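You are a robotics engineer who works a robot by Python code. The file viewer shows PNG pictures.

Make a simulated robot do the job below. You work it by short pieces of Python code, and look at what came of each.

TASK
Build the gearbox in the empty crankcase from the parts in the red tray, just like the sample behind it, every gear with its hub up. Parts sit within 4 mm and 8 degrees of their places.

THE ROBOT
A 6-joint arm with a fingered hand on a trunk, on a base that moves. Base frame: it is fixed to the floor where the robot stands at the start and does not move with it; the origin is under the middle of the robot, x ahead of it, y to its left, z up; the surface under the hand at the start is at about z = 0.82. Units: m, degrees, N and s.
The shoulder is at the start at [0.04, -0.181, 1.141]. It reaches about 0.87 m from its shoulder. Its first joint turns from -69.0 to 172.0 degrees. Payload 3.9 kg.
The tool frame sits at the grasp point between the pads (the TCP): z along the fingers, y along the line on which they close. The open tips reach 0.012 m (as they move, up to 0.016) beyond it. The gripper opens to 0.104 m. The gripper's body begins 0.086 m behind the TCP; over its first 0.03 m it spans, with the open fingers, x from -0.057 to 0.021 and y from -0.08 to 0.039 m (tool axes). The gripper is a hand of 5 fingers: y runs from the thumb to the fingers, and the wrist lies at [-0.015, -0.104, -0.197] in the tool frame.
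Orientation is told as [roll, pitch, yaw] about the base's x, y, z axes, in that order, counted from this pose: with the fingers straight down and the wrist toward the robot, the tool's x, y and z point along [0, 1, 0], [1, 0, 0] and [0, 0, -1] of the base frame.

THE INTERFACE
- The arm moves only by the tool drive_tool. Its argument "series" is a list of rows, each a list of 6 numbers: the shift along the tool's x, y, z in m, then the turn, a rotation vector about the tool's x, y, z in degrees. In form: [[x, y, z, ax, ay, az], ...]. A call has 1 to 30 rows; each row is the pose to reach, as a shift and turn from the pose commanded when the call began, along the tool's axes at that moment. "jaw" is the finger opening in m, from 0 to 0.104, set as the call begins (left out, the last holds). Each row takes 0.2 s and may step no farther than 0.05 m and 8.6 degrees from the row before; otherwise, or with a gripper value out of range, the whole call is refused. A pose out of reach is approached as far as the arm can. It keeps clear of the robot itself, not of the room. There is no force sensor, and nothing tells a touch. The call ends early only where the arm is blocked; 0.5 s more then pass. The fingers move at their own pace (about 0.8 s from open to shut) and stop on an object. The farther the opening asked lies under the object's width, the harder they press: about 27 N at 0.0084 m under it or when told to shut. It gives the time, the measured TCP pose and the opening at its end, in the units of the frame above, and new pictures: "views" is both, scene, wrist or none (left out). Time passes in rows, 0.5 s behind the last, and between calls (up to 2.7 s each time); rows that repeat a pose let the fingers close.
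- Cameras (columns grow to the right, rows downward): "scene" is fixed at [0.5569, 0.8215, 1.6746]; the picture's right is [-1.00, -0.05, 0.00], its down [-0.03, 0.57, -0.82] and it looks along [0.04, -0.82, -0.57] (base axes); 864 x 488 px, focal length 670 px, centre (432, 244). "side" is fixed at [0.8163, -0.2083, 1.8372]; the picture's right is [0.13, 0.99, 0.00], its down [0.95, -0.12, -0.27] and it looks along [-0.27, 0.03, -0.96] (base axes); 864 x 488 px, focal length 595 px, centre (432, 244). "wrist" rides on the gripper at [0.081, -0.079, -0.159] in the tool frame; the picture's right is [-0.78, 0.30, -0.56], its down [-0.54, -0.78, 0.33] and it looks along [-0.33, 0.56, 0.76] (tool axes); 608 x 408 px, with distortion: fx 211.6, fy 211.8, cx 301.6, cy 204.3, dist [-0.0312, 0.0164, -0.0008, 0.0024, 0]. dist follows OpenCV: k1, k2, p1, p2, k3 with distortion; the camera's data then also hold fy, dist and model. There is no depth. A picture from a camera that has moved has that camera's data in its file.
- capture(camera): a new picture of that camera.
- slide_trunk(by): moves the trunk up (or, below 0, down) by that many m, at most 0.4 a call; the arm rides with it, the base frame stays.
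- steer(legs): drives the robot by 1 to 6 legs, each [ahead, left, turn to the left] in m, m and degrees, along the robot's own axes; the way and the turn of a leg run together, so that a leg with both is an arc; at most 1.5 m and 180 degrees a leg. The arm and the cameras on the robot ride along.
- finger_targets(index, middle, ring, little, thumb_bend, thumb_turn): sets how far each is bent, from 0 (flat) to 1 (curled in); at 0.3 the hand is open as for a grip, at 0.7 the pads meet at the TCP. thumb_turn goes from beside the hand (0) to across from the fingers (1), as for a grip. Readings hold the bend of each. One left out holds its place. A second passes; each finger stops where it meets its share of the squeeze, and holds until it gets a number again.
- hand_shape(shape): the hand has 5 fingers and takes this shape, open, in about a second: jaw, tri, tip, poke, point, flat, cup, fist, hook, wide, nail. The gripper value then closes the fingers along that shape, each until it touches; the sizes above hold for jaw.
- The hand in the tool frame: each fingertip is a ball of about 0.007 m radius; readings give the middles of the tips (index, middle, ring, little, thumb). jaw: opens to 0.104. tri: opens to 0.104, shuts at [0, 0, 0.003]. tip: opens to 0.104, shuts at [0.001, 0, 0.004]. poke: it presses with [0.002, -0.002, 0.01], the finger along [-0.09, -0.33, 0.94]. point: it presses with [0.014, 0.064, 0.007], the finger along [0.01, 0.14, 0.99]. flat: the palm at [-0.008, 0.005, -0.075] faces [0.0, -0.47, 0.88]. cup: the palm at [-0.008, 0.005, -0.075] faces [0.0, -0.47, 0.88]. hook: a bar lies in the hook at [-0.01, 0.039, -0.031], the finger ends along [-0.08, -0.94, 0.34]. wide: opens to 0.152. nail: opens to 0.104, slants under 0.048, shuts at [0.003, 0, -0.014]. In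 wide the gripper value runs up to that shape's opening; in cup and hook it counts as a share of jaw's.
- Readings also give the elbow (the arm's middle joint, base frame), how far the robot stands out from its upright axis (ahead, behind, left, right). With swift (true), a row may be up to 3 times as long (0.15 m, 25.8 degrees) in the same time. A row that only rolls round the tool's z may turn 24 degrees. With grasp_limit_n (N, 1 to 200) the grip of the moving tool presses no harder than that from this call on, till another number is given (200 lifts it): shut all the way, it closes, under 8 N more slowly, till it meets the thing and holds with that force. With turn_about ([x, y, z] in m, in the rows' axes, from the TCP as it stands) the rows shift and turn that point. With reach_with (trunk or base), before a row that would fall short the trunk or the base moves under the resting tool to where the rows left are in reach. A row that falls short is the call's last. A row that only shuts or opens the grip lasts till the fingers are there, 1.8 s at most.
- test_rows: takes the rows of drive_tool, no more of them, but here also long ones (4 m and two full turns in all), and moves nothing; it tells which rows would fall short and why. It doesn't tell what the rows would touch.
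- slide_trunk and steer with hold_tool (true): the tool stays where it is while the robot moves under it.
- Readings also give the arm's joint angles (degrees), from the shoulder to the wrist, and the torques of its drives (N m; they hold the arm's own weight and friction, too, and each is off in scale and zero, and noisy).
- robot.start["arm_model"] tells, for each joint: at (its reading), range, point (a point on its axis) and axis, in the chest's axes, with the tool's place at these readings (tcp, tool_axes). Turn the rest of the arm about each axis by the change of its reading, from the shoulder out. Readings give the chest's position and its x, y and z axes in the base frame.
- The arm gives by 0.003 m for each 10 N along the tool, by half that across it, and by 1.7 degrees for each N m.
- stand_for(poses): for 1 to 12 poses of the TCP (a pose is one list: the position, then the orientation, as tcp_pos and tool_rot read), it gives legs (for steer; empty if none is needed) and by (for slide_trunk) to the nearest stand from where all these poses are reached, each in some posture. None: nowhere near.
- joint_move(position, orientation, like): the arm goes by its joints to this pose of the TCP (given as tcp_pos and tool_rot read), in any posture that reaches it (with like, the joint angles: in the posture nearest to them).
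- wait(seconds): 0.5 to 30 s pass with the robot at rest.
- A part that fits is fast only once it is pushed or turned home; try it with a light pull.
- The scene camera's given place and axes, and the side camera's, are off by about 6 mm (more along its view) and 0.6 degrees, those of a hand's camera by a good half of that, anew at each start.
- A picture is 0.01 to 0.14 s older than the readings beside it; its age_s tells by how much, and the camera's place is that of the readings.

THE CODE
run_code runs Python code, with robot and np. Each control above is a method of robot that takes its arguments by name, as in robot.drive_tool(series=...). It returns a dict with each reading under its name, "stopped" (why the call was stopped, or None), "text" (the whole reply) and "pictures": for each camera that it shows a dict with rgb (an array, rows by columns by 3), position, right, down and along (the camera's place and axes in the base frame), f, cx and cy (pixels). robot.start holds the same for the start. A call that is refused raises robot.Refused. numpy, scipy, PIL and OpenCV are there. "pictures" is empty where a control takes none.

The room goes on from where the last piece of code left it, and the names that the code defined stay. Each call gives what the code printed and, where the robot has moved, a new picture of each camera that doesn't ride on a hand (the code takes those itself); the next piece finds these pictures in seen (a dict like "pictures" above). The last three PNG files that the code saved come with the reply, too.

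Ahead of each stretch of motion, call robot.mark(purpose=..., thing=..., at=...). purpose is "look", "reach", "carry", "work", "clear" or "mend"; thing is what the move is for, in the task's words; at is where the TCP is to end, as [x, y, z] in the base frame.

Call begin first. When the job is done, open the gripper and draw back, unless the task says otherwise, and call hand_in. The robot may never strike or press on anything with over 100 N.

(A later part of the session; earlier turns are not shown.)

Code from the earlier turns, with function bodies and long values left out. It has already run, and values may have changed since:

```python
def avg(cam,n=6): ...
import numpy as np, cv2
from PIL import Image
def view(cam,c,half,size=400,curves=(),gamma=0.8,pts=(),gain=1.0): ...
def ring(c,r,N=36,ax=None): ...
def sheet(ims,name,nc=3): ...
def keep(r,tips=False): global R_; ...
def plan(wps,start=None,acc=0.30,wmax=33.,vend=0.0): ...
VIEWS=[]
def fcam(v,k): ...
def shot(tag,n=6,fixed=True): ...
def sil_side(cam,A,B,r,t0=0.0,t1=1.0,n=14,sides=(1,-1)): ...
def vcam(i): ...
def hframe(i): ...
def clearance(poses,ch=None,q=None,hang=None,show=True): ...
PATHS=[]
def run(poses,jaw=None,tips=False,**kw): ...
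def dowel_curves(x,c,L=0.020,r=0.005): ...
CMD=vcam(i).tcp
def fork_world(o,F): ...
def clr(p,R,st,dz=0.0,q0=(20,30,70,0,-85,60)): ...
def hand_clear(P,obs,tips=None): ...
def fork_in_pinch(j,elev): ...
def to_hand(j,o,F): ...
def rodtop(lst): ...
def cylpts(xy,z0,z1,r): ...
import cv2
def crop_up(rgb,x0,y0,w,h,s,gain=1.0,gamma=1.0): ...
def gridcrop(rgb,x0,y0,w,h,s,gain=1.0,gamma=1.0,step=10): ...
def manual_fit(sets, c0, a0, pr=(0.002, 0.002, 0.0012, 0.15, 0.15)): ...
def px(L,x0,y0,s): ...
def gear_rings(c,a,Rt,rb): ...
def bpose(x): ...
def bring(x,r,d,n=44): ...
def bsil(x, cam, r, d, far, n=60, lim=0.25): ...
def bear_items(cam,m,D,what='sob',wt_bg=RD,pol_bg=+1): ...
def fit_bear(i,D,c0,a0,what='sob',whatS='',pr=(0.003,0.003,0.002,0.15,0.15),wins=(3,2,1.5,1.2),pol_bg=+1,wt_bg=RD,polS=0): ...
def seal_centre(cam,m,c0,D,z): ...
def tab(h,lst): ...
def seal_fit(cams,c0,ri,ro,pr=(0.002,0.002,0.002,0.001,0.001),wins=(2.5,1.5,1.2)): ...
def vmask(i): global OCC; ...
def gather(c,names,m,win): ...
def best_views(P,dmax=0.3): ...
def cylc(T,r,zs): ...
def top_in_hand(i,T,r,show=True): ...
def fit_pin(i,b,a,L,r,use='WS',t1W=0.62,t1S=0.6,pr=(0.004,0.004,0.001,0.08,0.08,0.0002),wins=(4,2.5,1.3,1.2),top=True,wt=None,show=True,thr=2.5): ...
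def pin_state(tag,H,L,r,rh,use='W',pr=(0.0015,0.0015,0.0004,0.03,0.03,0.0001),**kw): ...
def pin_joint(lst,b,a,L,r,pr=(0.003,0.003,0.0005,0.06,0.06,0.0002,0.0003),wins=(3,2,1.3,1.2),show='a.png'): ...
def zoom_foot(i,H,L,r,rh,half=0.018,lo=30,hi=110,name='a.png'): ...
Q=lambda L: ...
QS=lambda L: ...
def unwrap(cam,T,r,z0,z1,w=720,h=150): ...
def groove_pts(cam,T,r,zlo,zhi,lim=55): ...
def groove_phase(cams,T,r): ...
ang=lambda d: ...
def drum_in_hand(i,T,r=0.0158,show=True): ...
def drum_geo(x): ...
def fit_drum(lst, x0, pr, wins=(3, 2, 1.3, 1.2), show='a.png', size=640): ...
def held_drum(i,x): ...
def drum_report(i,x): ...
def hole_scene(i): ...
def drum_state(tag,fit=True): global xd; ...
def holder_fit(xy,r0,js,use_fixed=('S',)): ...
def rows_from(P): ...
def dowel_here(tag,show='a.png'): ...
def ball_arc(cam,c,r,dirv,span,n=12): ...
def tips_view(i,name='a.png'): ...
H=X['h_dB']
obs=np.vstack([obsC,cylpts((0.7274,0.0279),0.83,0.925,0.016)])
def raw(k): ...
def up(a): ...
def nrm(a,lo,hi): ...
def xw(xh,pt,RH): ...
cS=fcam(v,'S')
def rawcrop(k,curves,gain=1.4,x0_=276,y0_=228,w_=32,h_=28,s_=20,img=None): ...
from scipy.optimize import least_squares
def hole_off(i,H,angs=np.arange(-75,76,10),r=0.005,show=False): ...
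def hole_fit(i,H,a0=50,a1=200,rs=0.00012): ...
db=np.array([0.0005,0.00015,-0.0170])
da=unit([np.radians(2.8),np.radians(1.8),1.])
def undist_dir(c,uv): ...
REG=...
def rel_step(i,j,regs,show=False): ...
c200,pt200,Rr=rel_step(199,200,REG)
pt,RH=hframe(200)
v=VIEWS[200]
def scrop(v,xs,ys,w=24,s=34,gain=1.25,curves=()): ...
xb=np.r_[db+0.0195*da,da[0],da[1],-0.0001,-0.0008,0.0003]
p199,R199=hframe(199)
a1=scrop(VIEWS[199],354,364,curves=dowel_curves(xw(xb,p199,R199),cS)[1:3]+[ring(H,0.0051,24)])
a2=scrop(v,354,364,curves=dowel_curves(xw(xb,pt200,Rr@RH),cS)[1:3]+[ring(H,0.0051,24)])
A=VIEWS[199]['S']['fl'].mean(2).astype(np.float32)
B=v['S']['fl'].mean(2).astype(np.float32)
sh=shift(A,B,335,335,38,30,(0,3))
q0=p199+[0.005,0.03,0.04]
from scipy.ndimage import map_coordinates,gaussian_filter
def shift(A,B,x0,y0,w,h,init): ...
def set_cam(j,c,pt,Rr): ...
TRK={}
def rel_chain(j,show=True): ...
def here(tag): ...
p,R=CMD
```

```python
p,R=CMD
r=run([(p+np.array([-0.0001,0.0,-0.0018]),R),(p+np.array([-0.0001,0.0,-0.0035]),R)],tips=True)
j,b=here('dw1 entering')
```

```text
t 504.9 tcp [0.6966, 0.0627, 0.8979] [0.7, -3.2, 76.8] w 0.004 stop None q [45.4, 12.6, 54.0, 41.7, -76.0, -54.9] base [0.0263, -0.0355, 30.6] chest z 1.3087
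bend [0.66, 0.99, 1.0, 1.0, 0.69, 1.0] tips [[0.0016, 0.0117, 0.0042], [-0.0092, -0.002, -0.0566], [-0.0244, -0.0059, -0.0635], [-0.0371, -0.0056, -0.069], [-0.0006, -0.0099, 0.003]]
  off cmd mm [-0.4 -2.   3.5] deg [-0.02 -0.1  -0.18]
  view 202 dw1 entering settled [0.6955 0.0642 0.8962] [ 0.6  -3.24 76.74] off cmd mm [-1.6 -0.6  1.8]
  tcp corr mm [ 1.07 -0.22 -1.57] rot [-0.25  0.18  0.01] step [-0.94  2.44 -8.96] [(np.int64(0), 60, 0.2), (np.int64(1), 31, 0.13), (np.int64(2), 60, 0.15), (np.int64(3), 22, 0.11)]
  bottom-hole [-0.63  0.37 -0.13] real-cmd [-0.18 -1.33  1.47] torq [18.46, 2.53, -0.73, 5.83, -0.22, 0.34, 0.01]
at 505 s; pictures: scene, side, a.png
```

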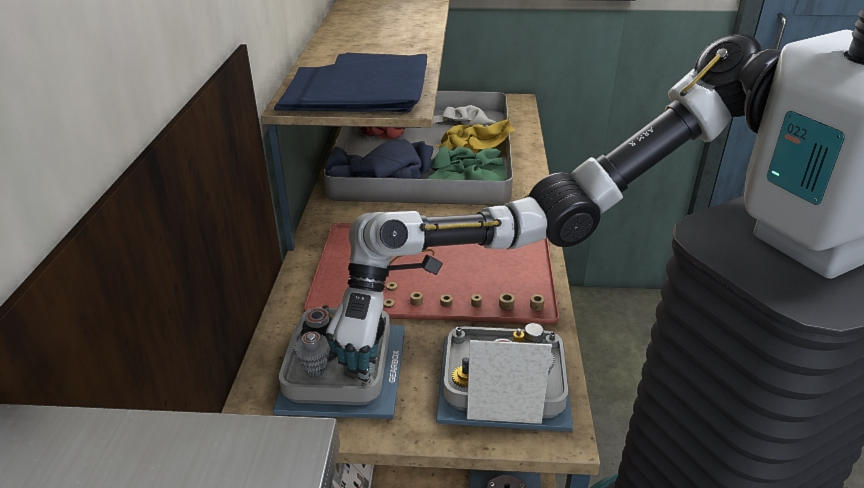

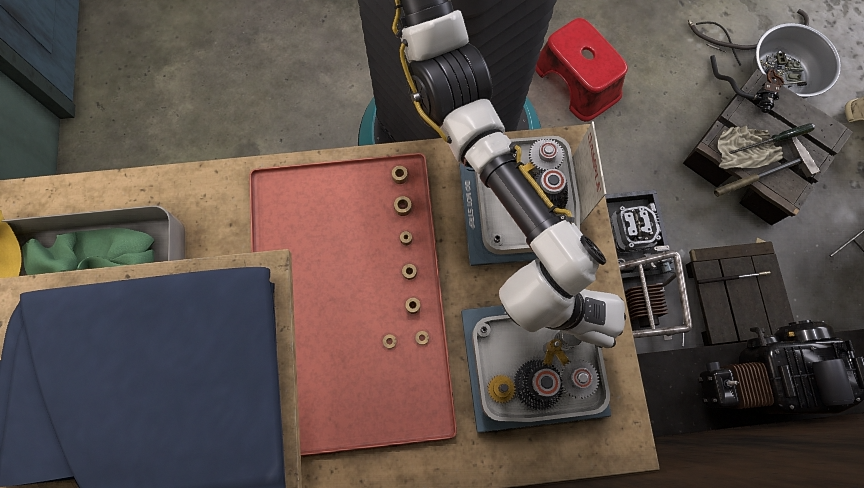

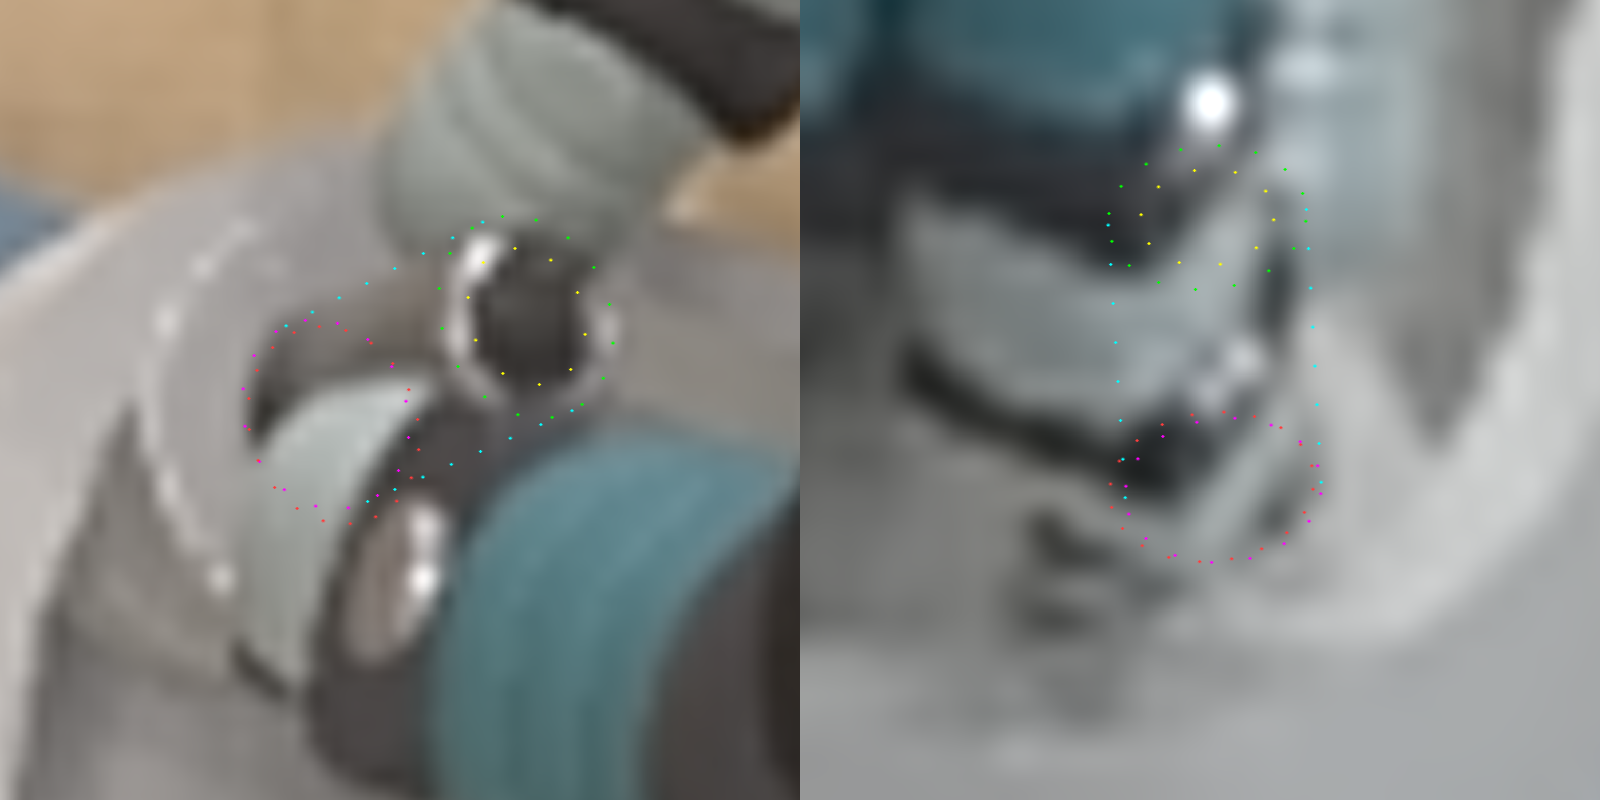

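```python
W=avg('wrist',40); VIEWS[202]['W']['fl']=W['fl']; VIEWS[202]['W']['rgb']=W['rgb']
c202,p202,R202=TRK[202]; c202.img=W['fl']
Hs=H+np.array([-0.24,0.11,0])*1e-3
def wcrop(c,curves,x0_=276,y0_=230,w_=32,h_=24,s_=28,gain=1.5,img=None):
    a=c.img if img is None else img
    im=np.clip(cv2.resize(a[y0_:y0_+h_,x0_:x0_+w_].astype(np.float32),None,fx=s_,fy=s_,interpolation=cv2.INTER_CUBIC)*gain,0,255).astype(np.uint8)
    for n,cv_ in enumerate(curves):
        for u,vv in c.proj(cv_): cv2.circle(im,(int((u-x0_)*s_),int((vv-y0_)*s_)),2,[(255,0,0),(0,255,0),(0,255,255),(255,255,0)][n%4],-1)
    return im
cur=[ring(Hs,0.0051,36),ring(Hs+[0,0,0.0197],0.0043,24),sil_side(c202,Hs+[0,0,0.0197],Hs,0.005,n=12)[0]]
c201=TRK[201][0]; c201.img=VIEWS[201]['W']['fl']
Image.fromarray(np.vstack([np.hstack([wcrop(c202,cur),wcrop(c202,[])]),np.hstack([wcrop(c201,cur[:1]),wcrop(c201,[])])])).save('a.png')
```

```text
at 505 s; pictures: a.png
```

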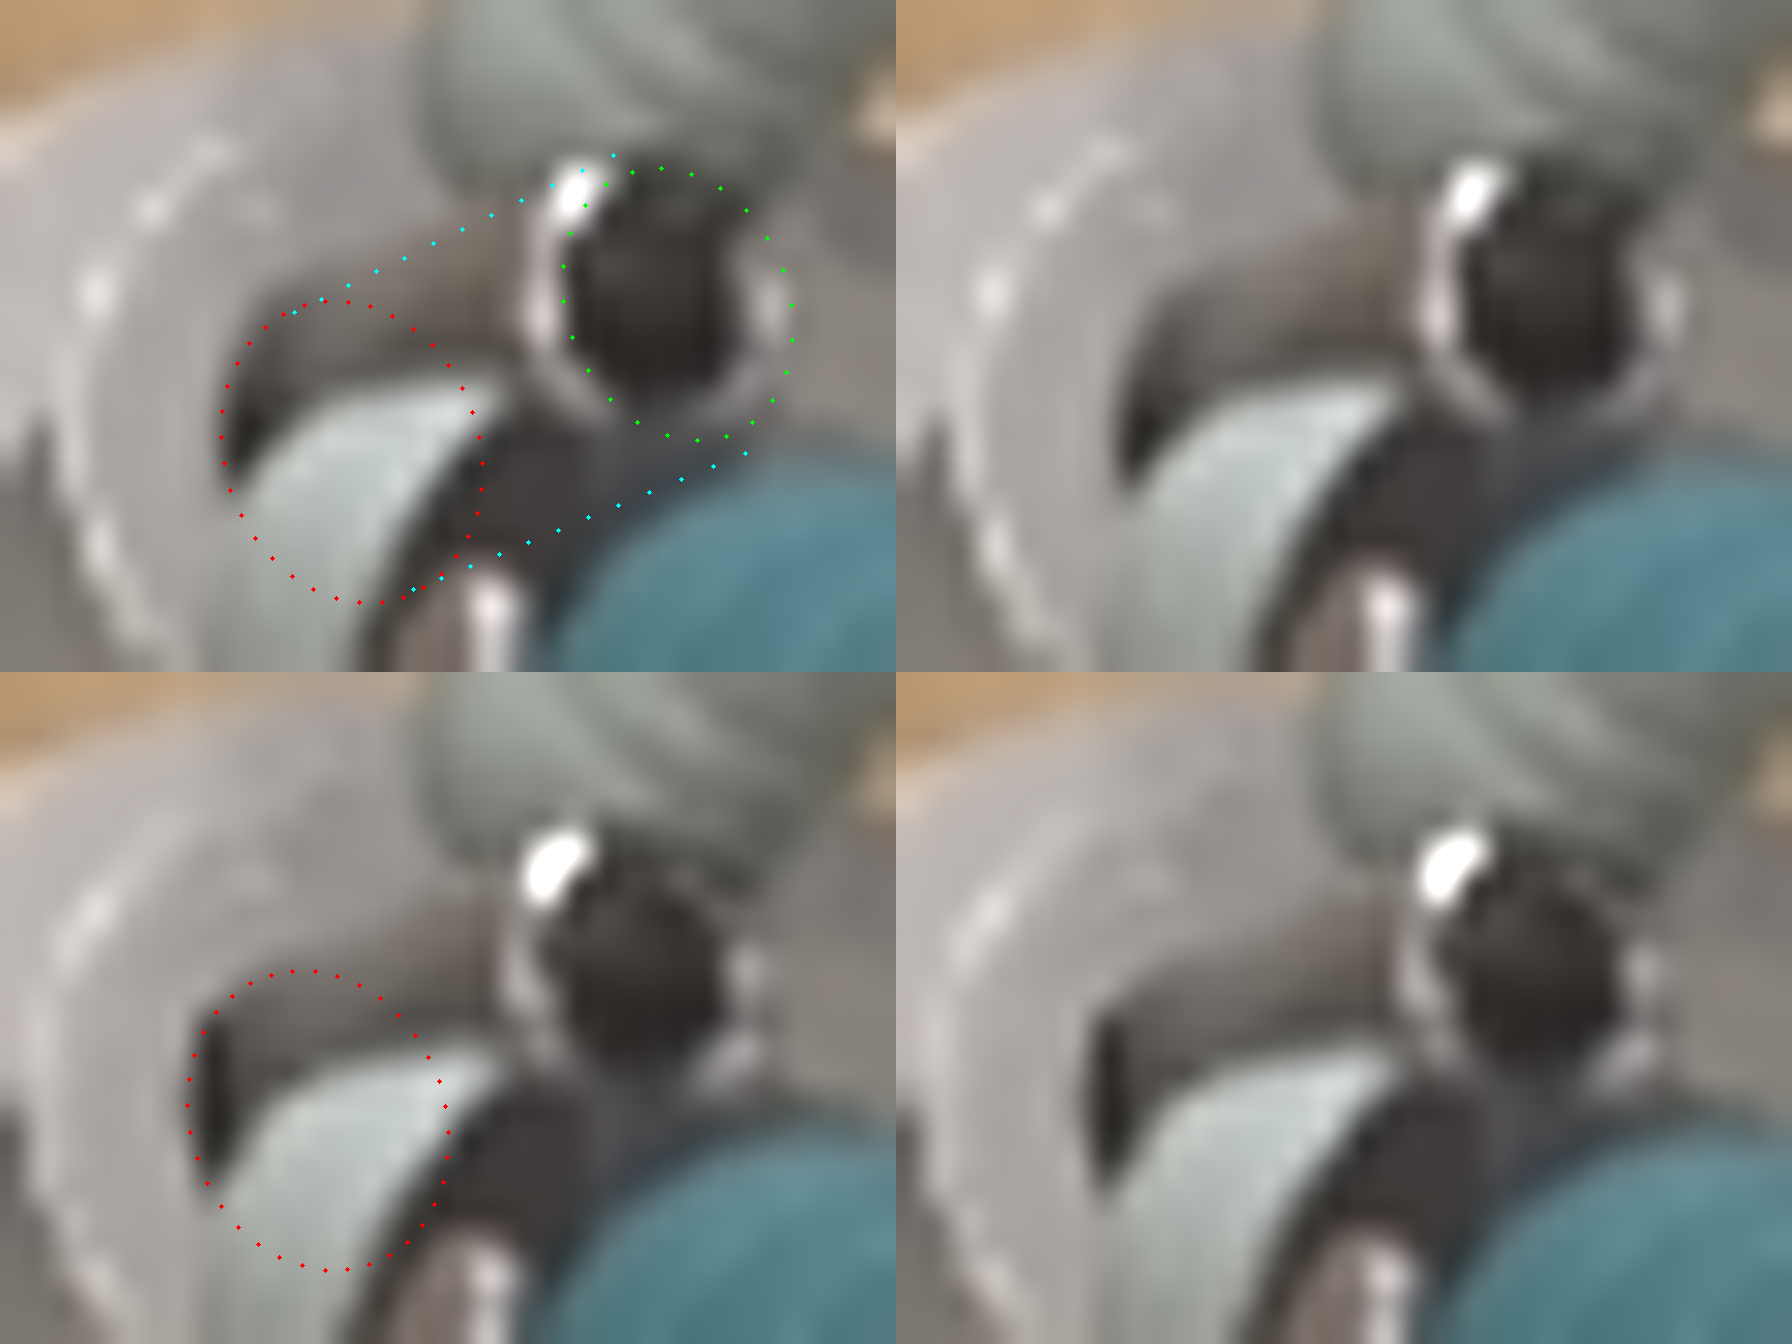

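```python
robot.mark(purpose='mend',thing='second dowel',at=[0.6975,0.0625,0.896])
p,R=CMD
r=run([(p+np.array([0.0001,-0.0003,0.0022]),R),(p+np.array([0.0002,-0.0007,0.0024]),R)],tips=True)
j,b=here('dw1 eased')
c,pj,Rj=TRK[j]
Image.fromarray(np.hstack([wcrop(c,[ring(Hs,0.0051,36),ring(Hs+[0,0,0.0197],0.0043,24),sil_side(c,Hs+[0,0,0.0197],Hs,0.005,n=12)[0]]),wcrop(c,[])])).save('b.png')
```

```text
t 505.7 tcp [0.6965, 0.0624, 0.8976] [0.8, -3.1, 76.8] w 0.004 stop None q [45.2, 12.7, 54.5, 41.7, -76.3, -54.7] base [0.0263, -0.0355, 30.6] chest z 1.3087
bend [0.66, 0.99, 1.0, 1.0, 0.69, 1.0] tips [[0.0016, 0.0117, 0.0042], [-0.0092, -0.002, -0.0566], [-0.0244, -0.0059, -0.0635], [-0.0371, -0.0056, -0.069], [-0.0006, -0.0099, 0.003]]
  off cmd mm [-0.7 -1.6  0.8] deg [-0.09  0.02 -0.18]
  view 203 dw1 eased settled [0.6956 0.0636 0.897 ] [ 0.75 -3.1  76.83] off cmd mm [-1.7 -0.4  0.1]
  tcp corr mm [ 0.55 -0.61 -1.6 ] rot [-0.2   0.11 -0.07] step [-1.37  1.52 -8.22] [(np.int64(0), 60, 0.14), (np.int64(1), 31, 0.12), (np.int64(2), 60, 0.14), (np.int64(3), 22, 0.16)]
  bottom-hole [-1.09 -0.57  0.61] real-cmd [-0.81 -1.55 -0.19] torq [20.51, 3.04, -0.52, 7.25, -0.14, 0.56, 0.01]
at 506 s; pictures: scene, side, a.png, b.png
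```

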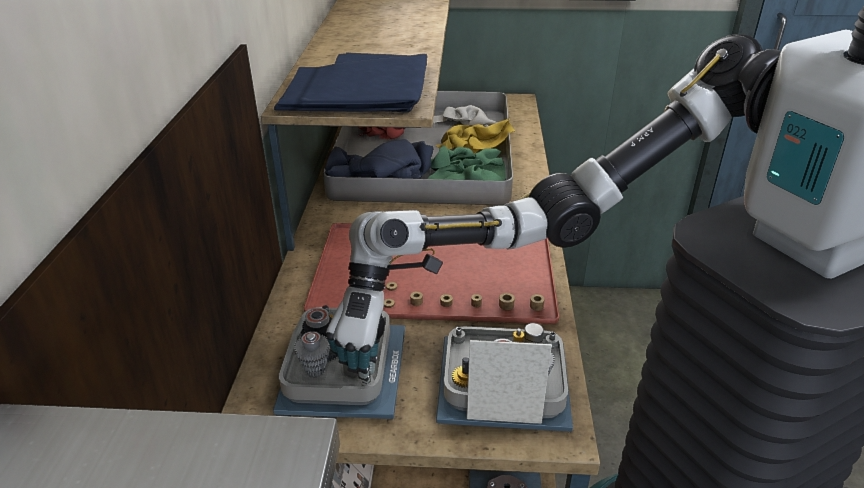

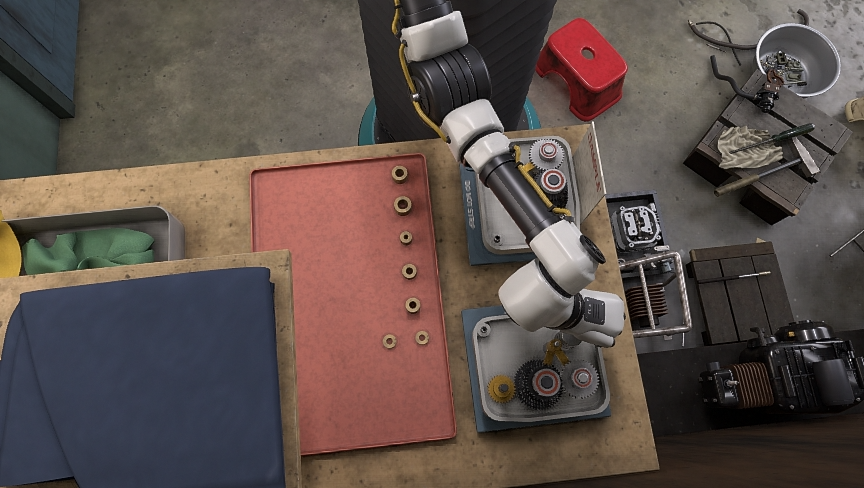

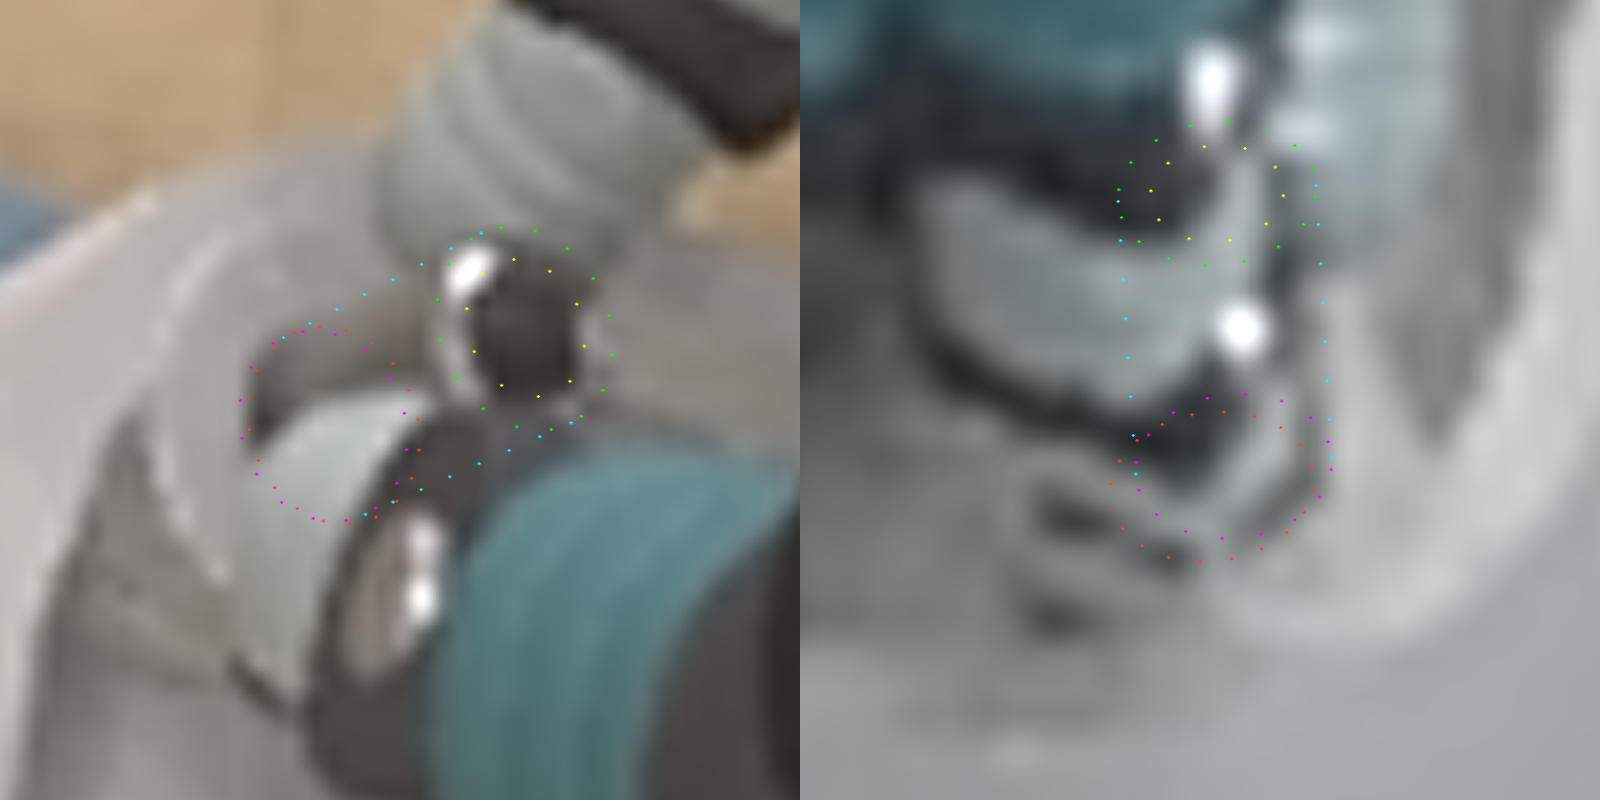

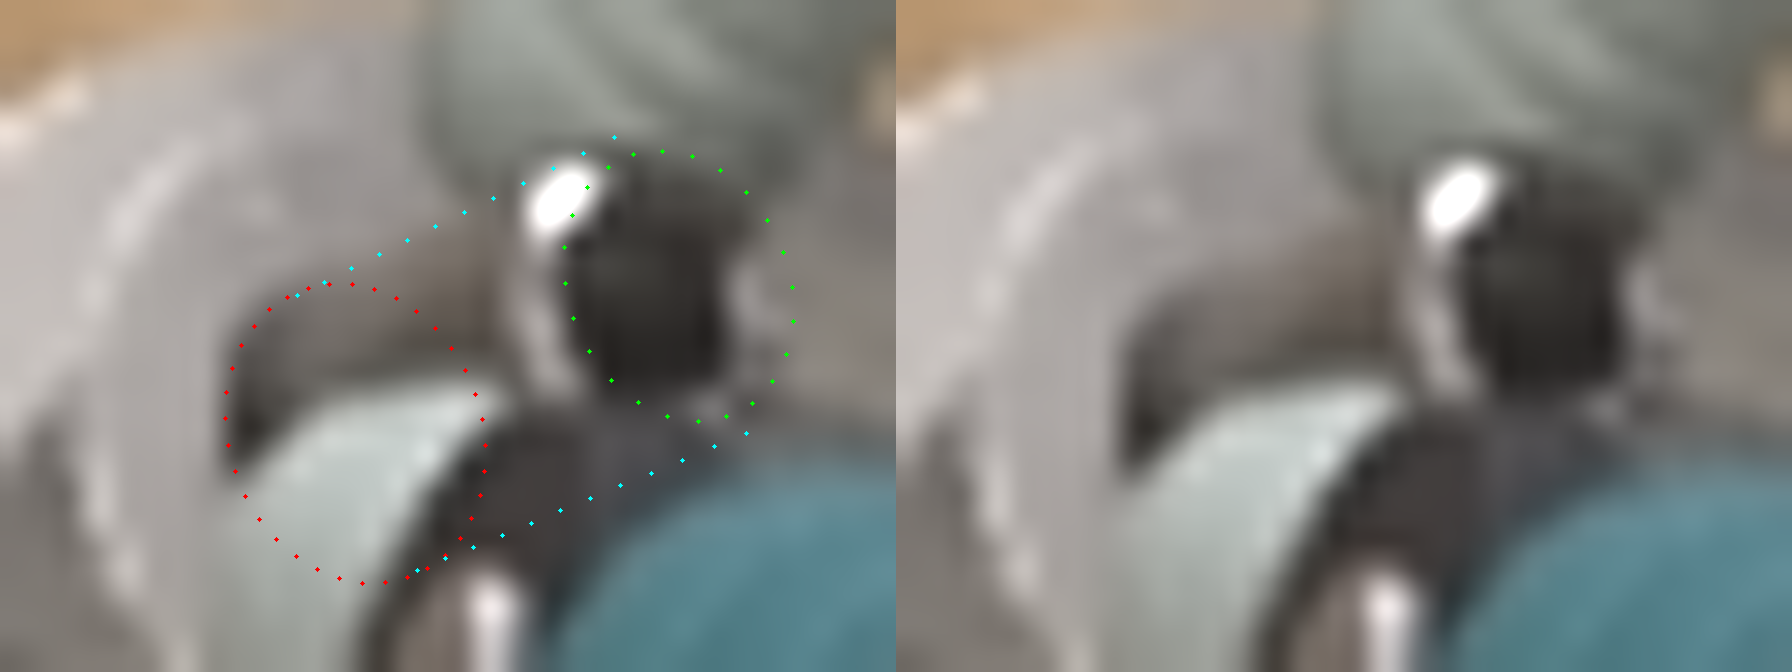

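```python
robot.mark(purpose='carry',thing='second dowel',at=[0.6975,0.0625,0.891])
p,R=CMD
r=run([(p+np.array([0.0003,0.0,-0.0008]),R),(p+np.array([0.0002,0.0,-0.0024]),R),(p+np.array([0.0001,0.0,-0.0042]),R)],tips=True)
j,b=here('dw1 in')
c,pj,Rj=TRK[j]
Image.fromarray(np.hstack([wcrop(c,[ring(Hs,0.0051,36),ring(Hs+[0,0,0.0197],0.0043,24),sil_side(c,Hs+[0,0,0.0197],Hs,0.005,n=12)[0]]),wcrop(c,[])])).save('b.png')
```

```text
t 506.5 tcp [0.6959, 0.0632, 0.8935] [0.8, -3.1, 76.8] w 0.0067 stop None q [45.5, 12.5, 53.4, 41.7, -75.6, -55.2] base [0.0263, -0.0355, 30.6] chest z 1.3087
bend [0.66, 0.99, 1.0, 1.0, 0.68, 1.0] tips [[0.0016, 0.0117, 0.0042], [-0.0092, -0.002, -0.0566], [-0.0244, -0.0059, -0.0635], [-0.0371, -0.0056, -0.069], [0.0009, -0.0098, 0.0028]]
  off cmd mm [-1.4 -0.8  0.9] deg [-0.09  0.02 -0.18]
  view 204 dw1 in settled [0.697  0.0647 0.8934] [ 0.62 -3.   76.88] off cmd mm [-0.3  0.6  0.8]
  tcp corr mm [-0.3  -0.51 -1.83] rot [-0.09  0.19 -0.11] step [ -0.76   2.66 -12.  ] [(np.int64(0), 60, 0.22), (np.int64(1), 31, 0.16), (np.int64(2), 60, 0.2), (np.int64(3), 22, 0.16)]
  bottom-hole [-0.47  0.57 -3.17] real-cmd [-0.29 -0.41  0.23] torq [19.83, 2.18, -0.61, 7.65, -0.15, 0.5, 0.05]
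at 507 s; pictures: scene, side, a.png, b.png
```

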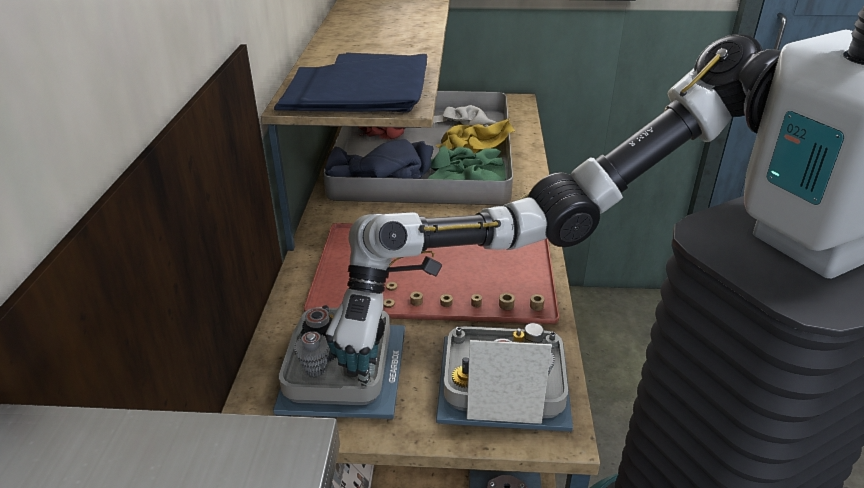

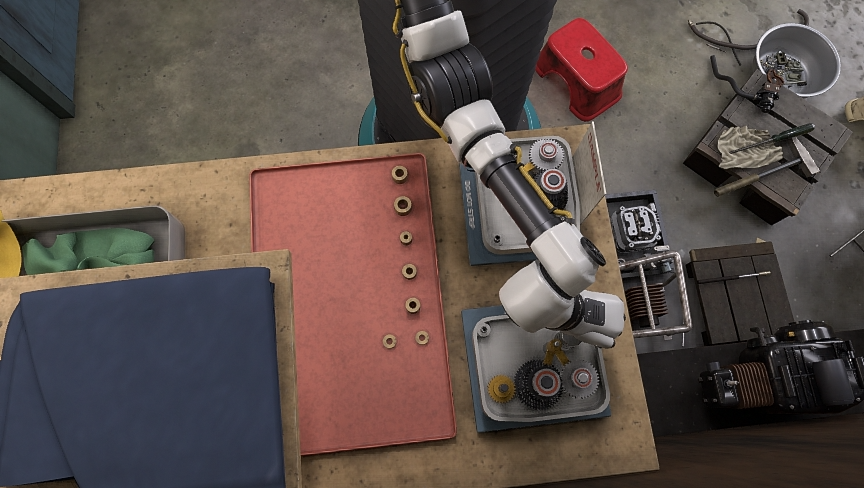

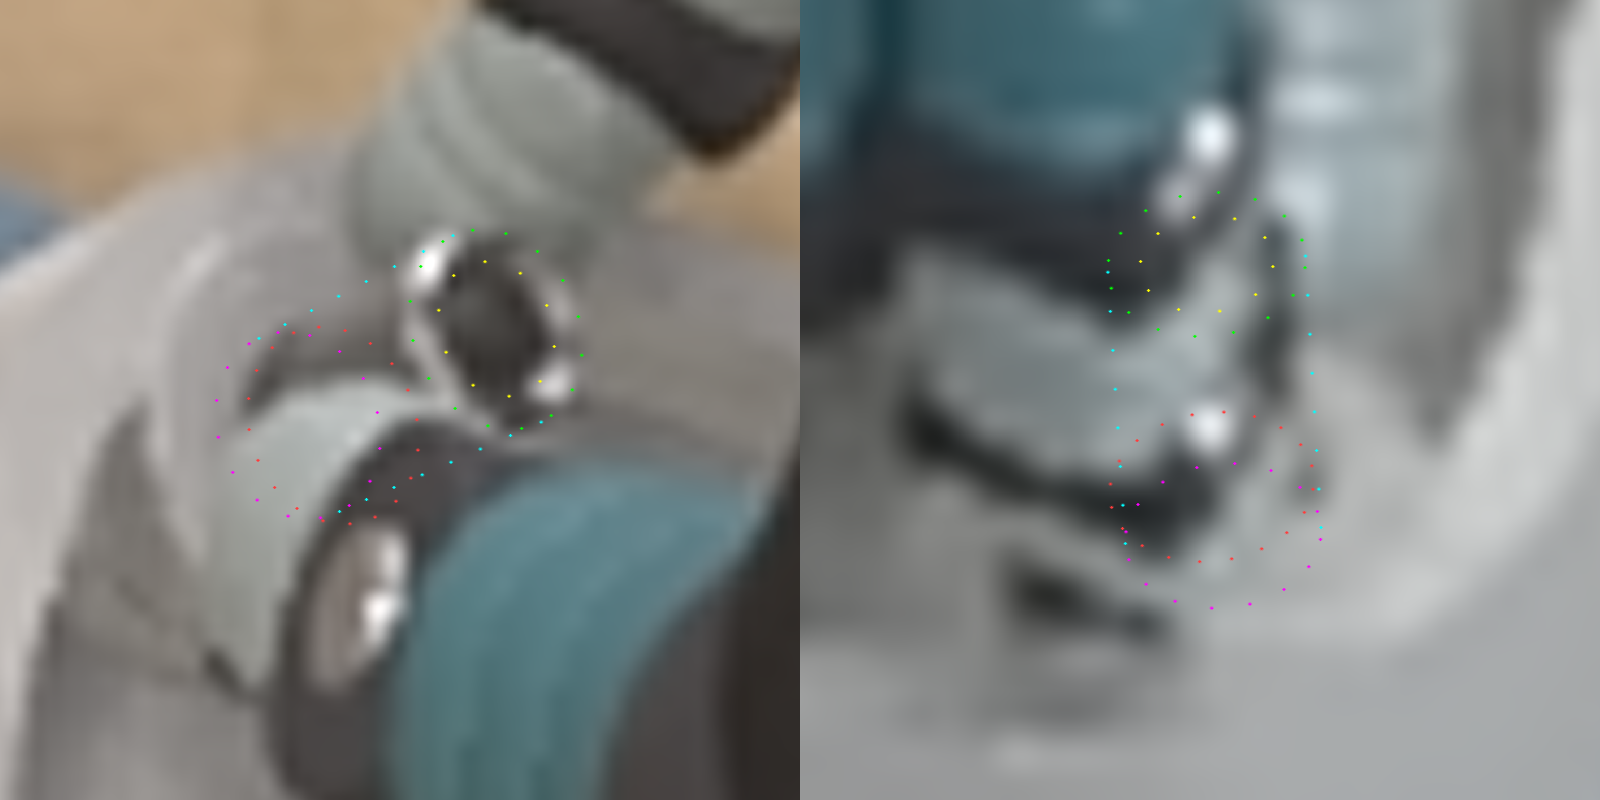

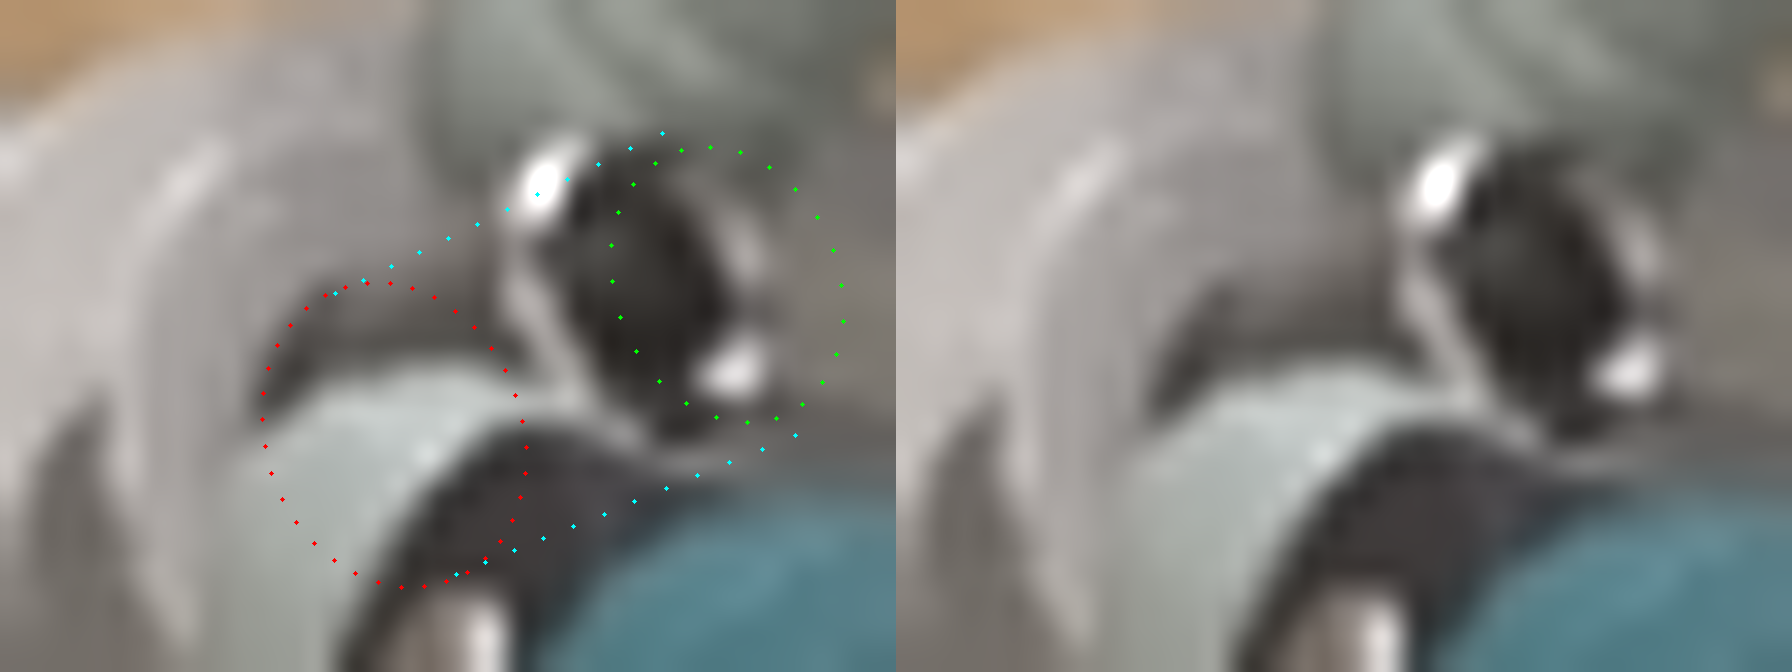

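```python
robot.mark(purpose='clear',thing='second dowel',at=[0.6975,0.0635,0.893])
p,R=CMD
r=run([(p,R)]*3,jaw=0.020,tips=True)
j,b=here('dw1 let go')
c,pj,Rj=TRK[j]
Image.fromarray(np.hstack([wcrop(c,[ring(Hs,0.0051,36),ring(Hs+[0,0,0.011],0.0043,24),sil_side(c,Hs+[0,0,0.011],Hs,0.005,n=12)[0]]),wcrop(c,[])])).save('b.png')
```

```text
t 508.2 tcp [0.6956, 0.0633, 0.8934] [0.8, -3.1, 76.8] w 0.0195 stop None q [45.5, 12.5, 53.5, 41.7, -75.6, -55.2] base [0.0263, -0.0355, 30.6] chest z 1.3087
bend [0.61, 0.94, 0.95, 0.96, 0.62, 1.0] tips [[-0.0002, 0.0175, 0.004], [-0.0079, -0.004, -0.048], [-0.0256, -0.0073, -0.0563], [-0.0367, -0.0074, -0.0623], [-0.0002, -0.0179, 0.0029]]
  off cmd mm [-1.7 -0.7  0.8] deg [-0.09  0.02 -0.18]
  view 205 dw1 let go settled [0.6968 0.0648 0.8934] [ 0.62 -3.01 76.89] off cmd mm [-0.5  0.8  0.8]
  tcp corr mm [-0.29 -0.53 -1.93] rot [-0.09  0.17 -0.11] step [ -0.98   2.77 -12.1 ] [(np.int64(0), 60, 0.2), (np.int64(1), 31, 0.17), (np.int64(2), 60, 0.2), (np.int64(3), 22, 0.17)]
  bottom-hole [-0.69  0.68 -3.27] real-cmd [-0.51 -0.3   0.12] torq [20.45, 3.36, -0.62, 7.34, -0.19, 0.48, 0.05]
at 508 s; pictures: scene, side, a.png, b.png
```

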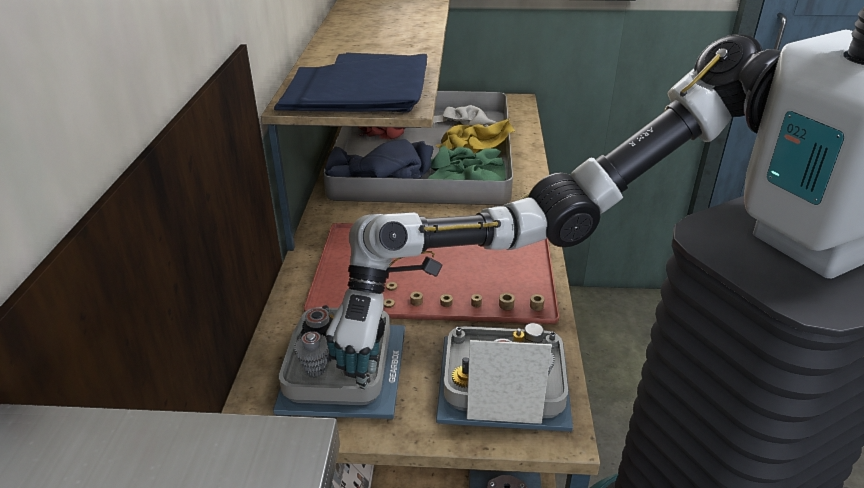

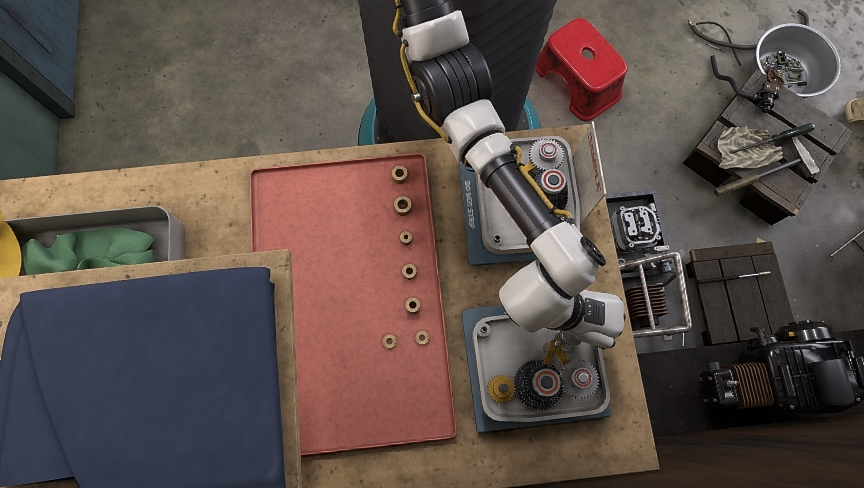

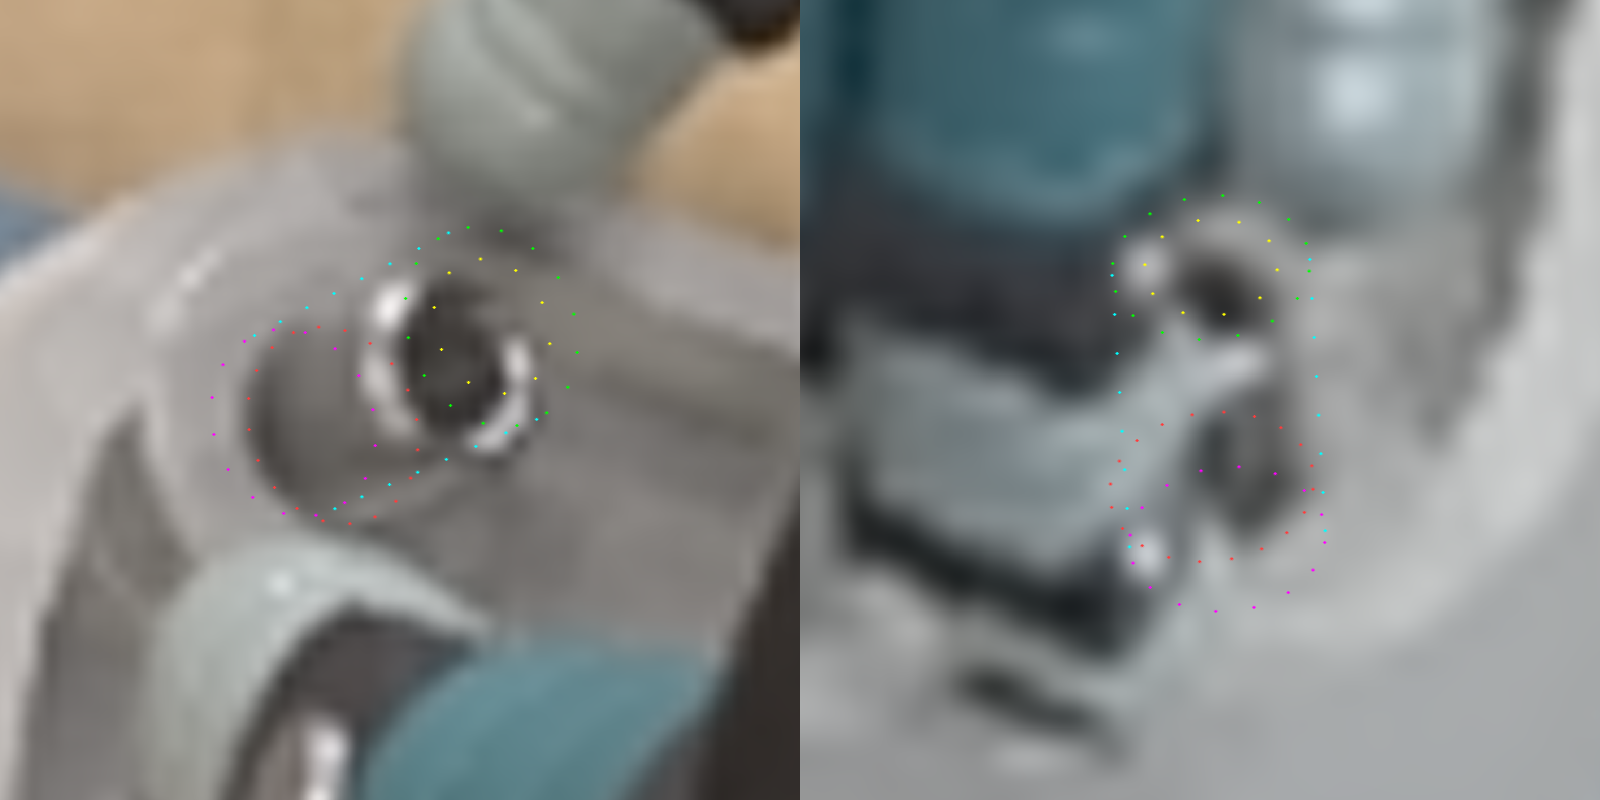

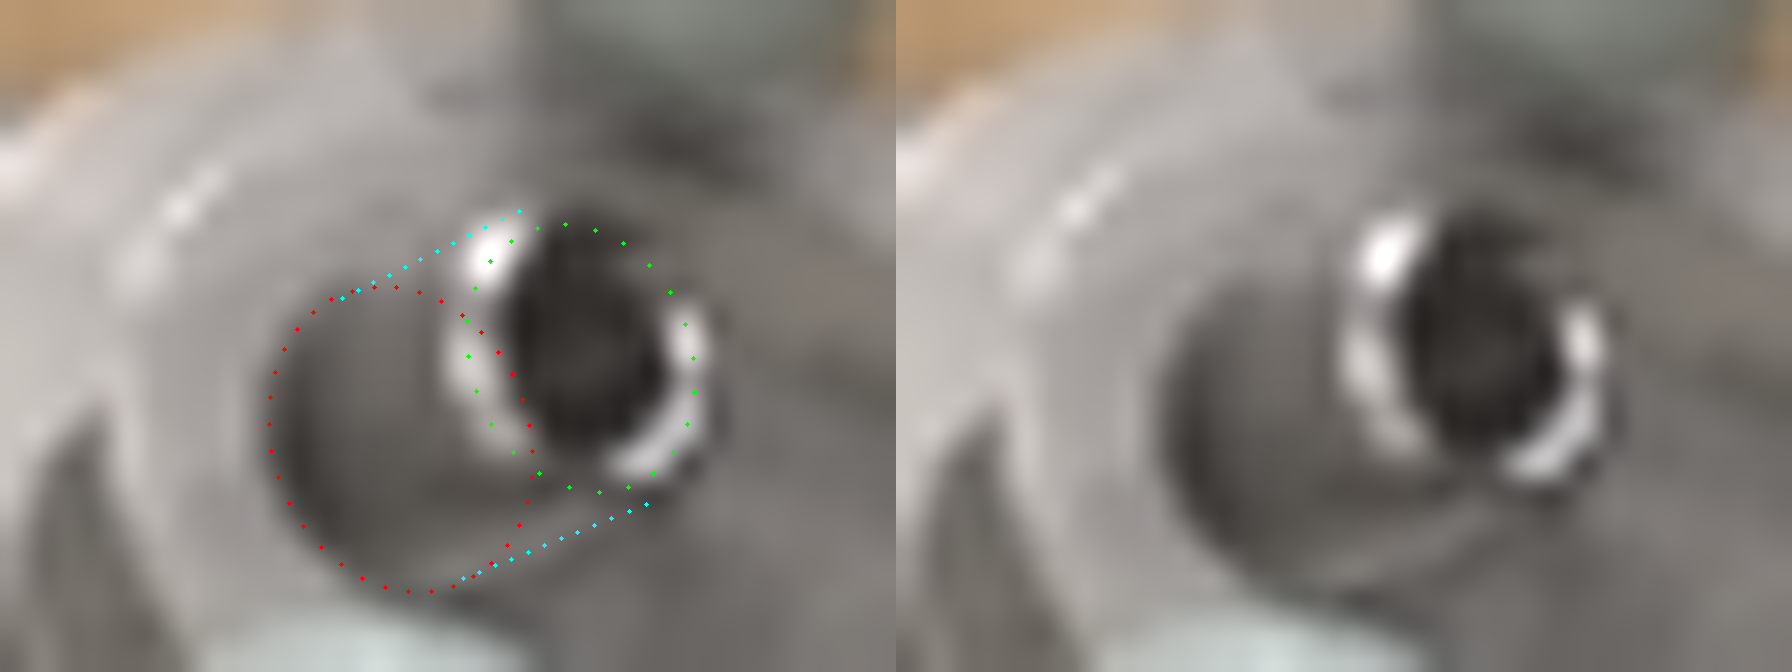

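```python
p,R=CMD
end=np.array([0.56,-0.26,1.03])
P=plan([(p+[0,0,0.06],R,0.12,0.02),([0.655,-0.03,1.0],50,0.2,0.05),(end,0,0.2)],acc=0.3)
print(len(P)); print(robot.test_rows(series=rows_from(P)[:30])['text'][:200]); clearance(P)
print(hand_clear(P,obs)); print(np.round([q for q,_ in P],3))
```

```text
16
would fall short: row 12, 13, 14, 15, 16 (row 12: the arm can't take that pose from this posture; short by 0.008 m and 2.0 degrees; the last pose is in reach with the trunk moved by -0.35 m; with reac
rows 16 err 0.1695 qmin [-18.  13.  53.  35. -88. -56.] qmax [ 46.  79. 138.  55. -58.  67.] qend [-15.  79. 138.  55. -75.  67.] near {'shelf': (0.033, 15, 4)}
[(0.009, 5), (0.016, 4), (0.021, 4), (0.039, 4), (0.047, 0), (0.062, 0), (0.082, 0), (0.105, 0), (0.117, 0), (0.123, 0), (0.137, 0), (0.157, 0), (0.181, 0), (0.207, 0), (0.223, 0), (0.23, 0)]
[[ 0.697  0.064  0.901]
 [ 0.697  0.064  0.92 ]
 [ 0.696  0.062  0.945]
 [ 0.687  0.042  0.964]
 [ 0.677  0.019  0.975]
 [ 0.667 -0.004  0.986]
 [ 0.656 -0.029  0.996]
 [ 0.644 -0.056  1.003]
 [ 0.632 -0.086  1.007]
 [ 0.619 -0.116  1.011]
 [ 0.607 -0.146  1.015]
 [ 0.594 -0.177  1.019]
 [ 0.582 -0.207  1.023]
 [ 0.57  -0.235  1.027]
 [ 0.563 -0.253  1.029]
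 [ 0.56  -0.26   1.03 ]]
at 508 s; pictures: scene, side
```

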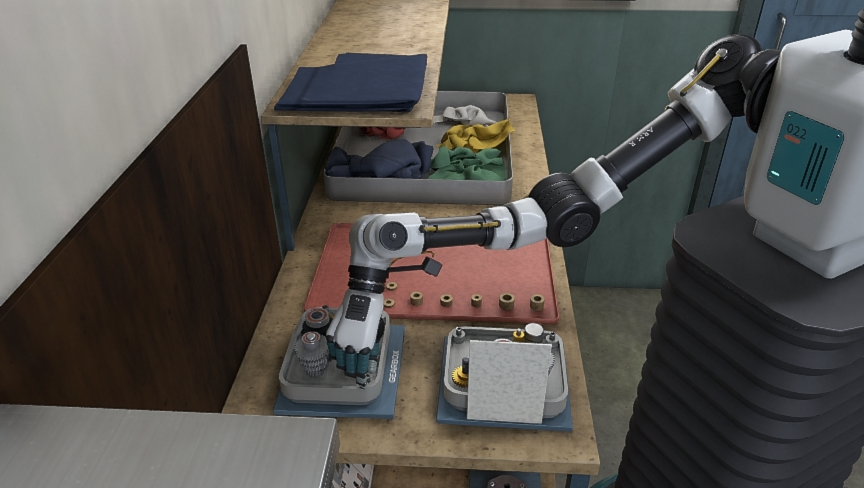

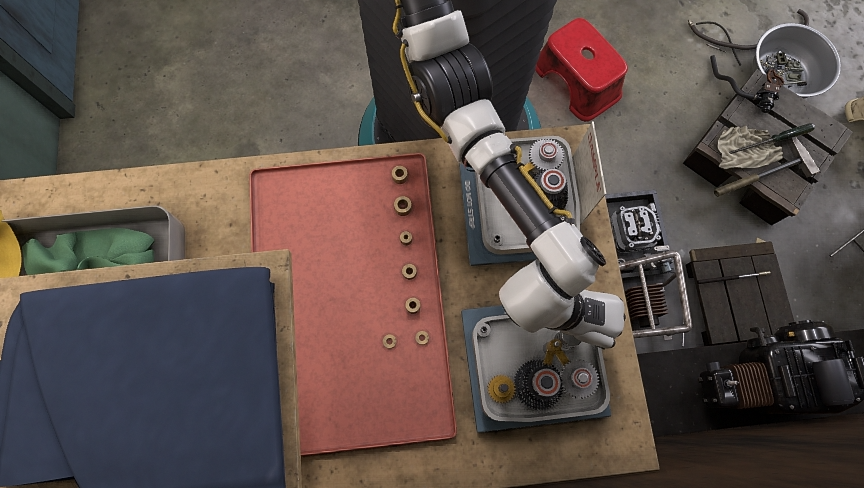

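```python
for end,yw in (([0.58,-0.24,0.95],20),([0.58,-0.24,0.95],0),([0.60,-0.23,0.96],30),([0.57,-0.25,0.94],10)):
    P=plan([(p+[0,0,0.06],R,0.12,0.02),([0.652,-0.03,0.985],58,0.2,0.05),(np.array(end),yw,0.2)],acc=0.3)
    print(end,yw,len(P),robot.test_rows(series=rows_from(P)[:30])['text'][:40]); clearance(P); print([h[0] for h in hand_clear(P,obs)])
```

```text
[0.58, -0.24, 0.95] 20 14 would fall short: row 12, 13, 14 (row 12
rows 14 err 0.138 qmin [-26.  13.  52.  41. -87. -56.] qmax [ 46.  74. 125.  56. -45.  36.] qend [-26.  74. 125.  56. -45.  35.] near {}
[0.008, 0.016, 0.019, 0.036, 0.046, 0.065, 0.09, 0.09, 0.088, 0.1, 0.122, 0.144, 0.157, 0.162]
[0.58, -0.24, 0.95] 0 16 would fall short: row 14, 15, 16 (row 14
rows 16 err 0.0246 qmin [-23.  13.  53.  26. -87. -56.] qmax [ 46.  69. 122.  42. -60.  64.] qend [-22.  63. 122.  26. -65.  64.] near {}
[0.009, 0.016, 0.021, 0.038, 0.049, 0.068, 0.087, 0.093, 0.087, 0.088, 0.095, 0.108, 0.125, 0.145, 0.162, 0.168]
[0.6, -0.23, 0.96] 30 13 would fall short: row 11, 12, 13 (row 11
rows 13 err 0.0735 qmin [-29.  13.  53.  41. -87. -56.] qmax [ 46.  83. 117.  56. -36.  34.] qend [-29.  83. 117.  56. -36.  34.] near {}
[0.009, 0.016, 0.02, 0.038, 0.048, 0.07, 0.097, 0.087, 0.091, 0.108, 0.129, 0.143, 0.149]
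[0.57, -0.25, 0.94] 10 15 would fall short: row 13, 14, 15 (row 13
rows 15 err 0.1053 qmin [-27.  13.  52.  34. -87. -56.] qmax [ 46.  71. 125.  42. -50.  50.] qend [-27.  69. 125.  40. -52.  50.] near {}
[0.009, 0.016, 0.02, 0.038, 0.048, 0.067, 0.09, 0.09, 0.086, 0.092, 0.108, 0.13, 0.152, 0.165, 0.171]
at 508 s; pictures: scene, side
```

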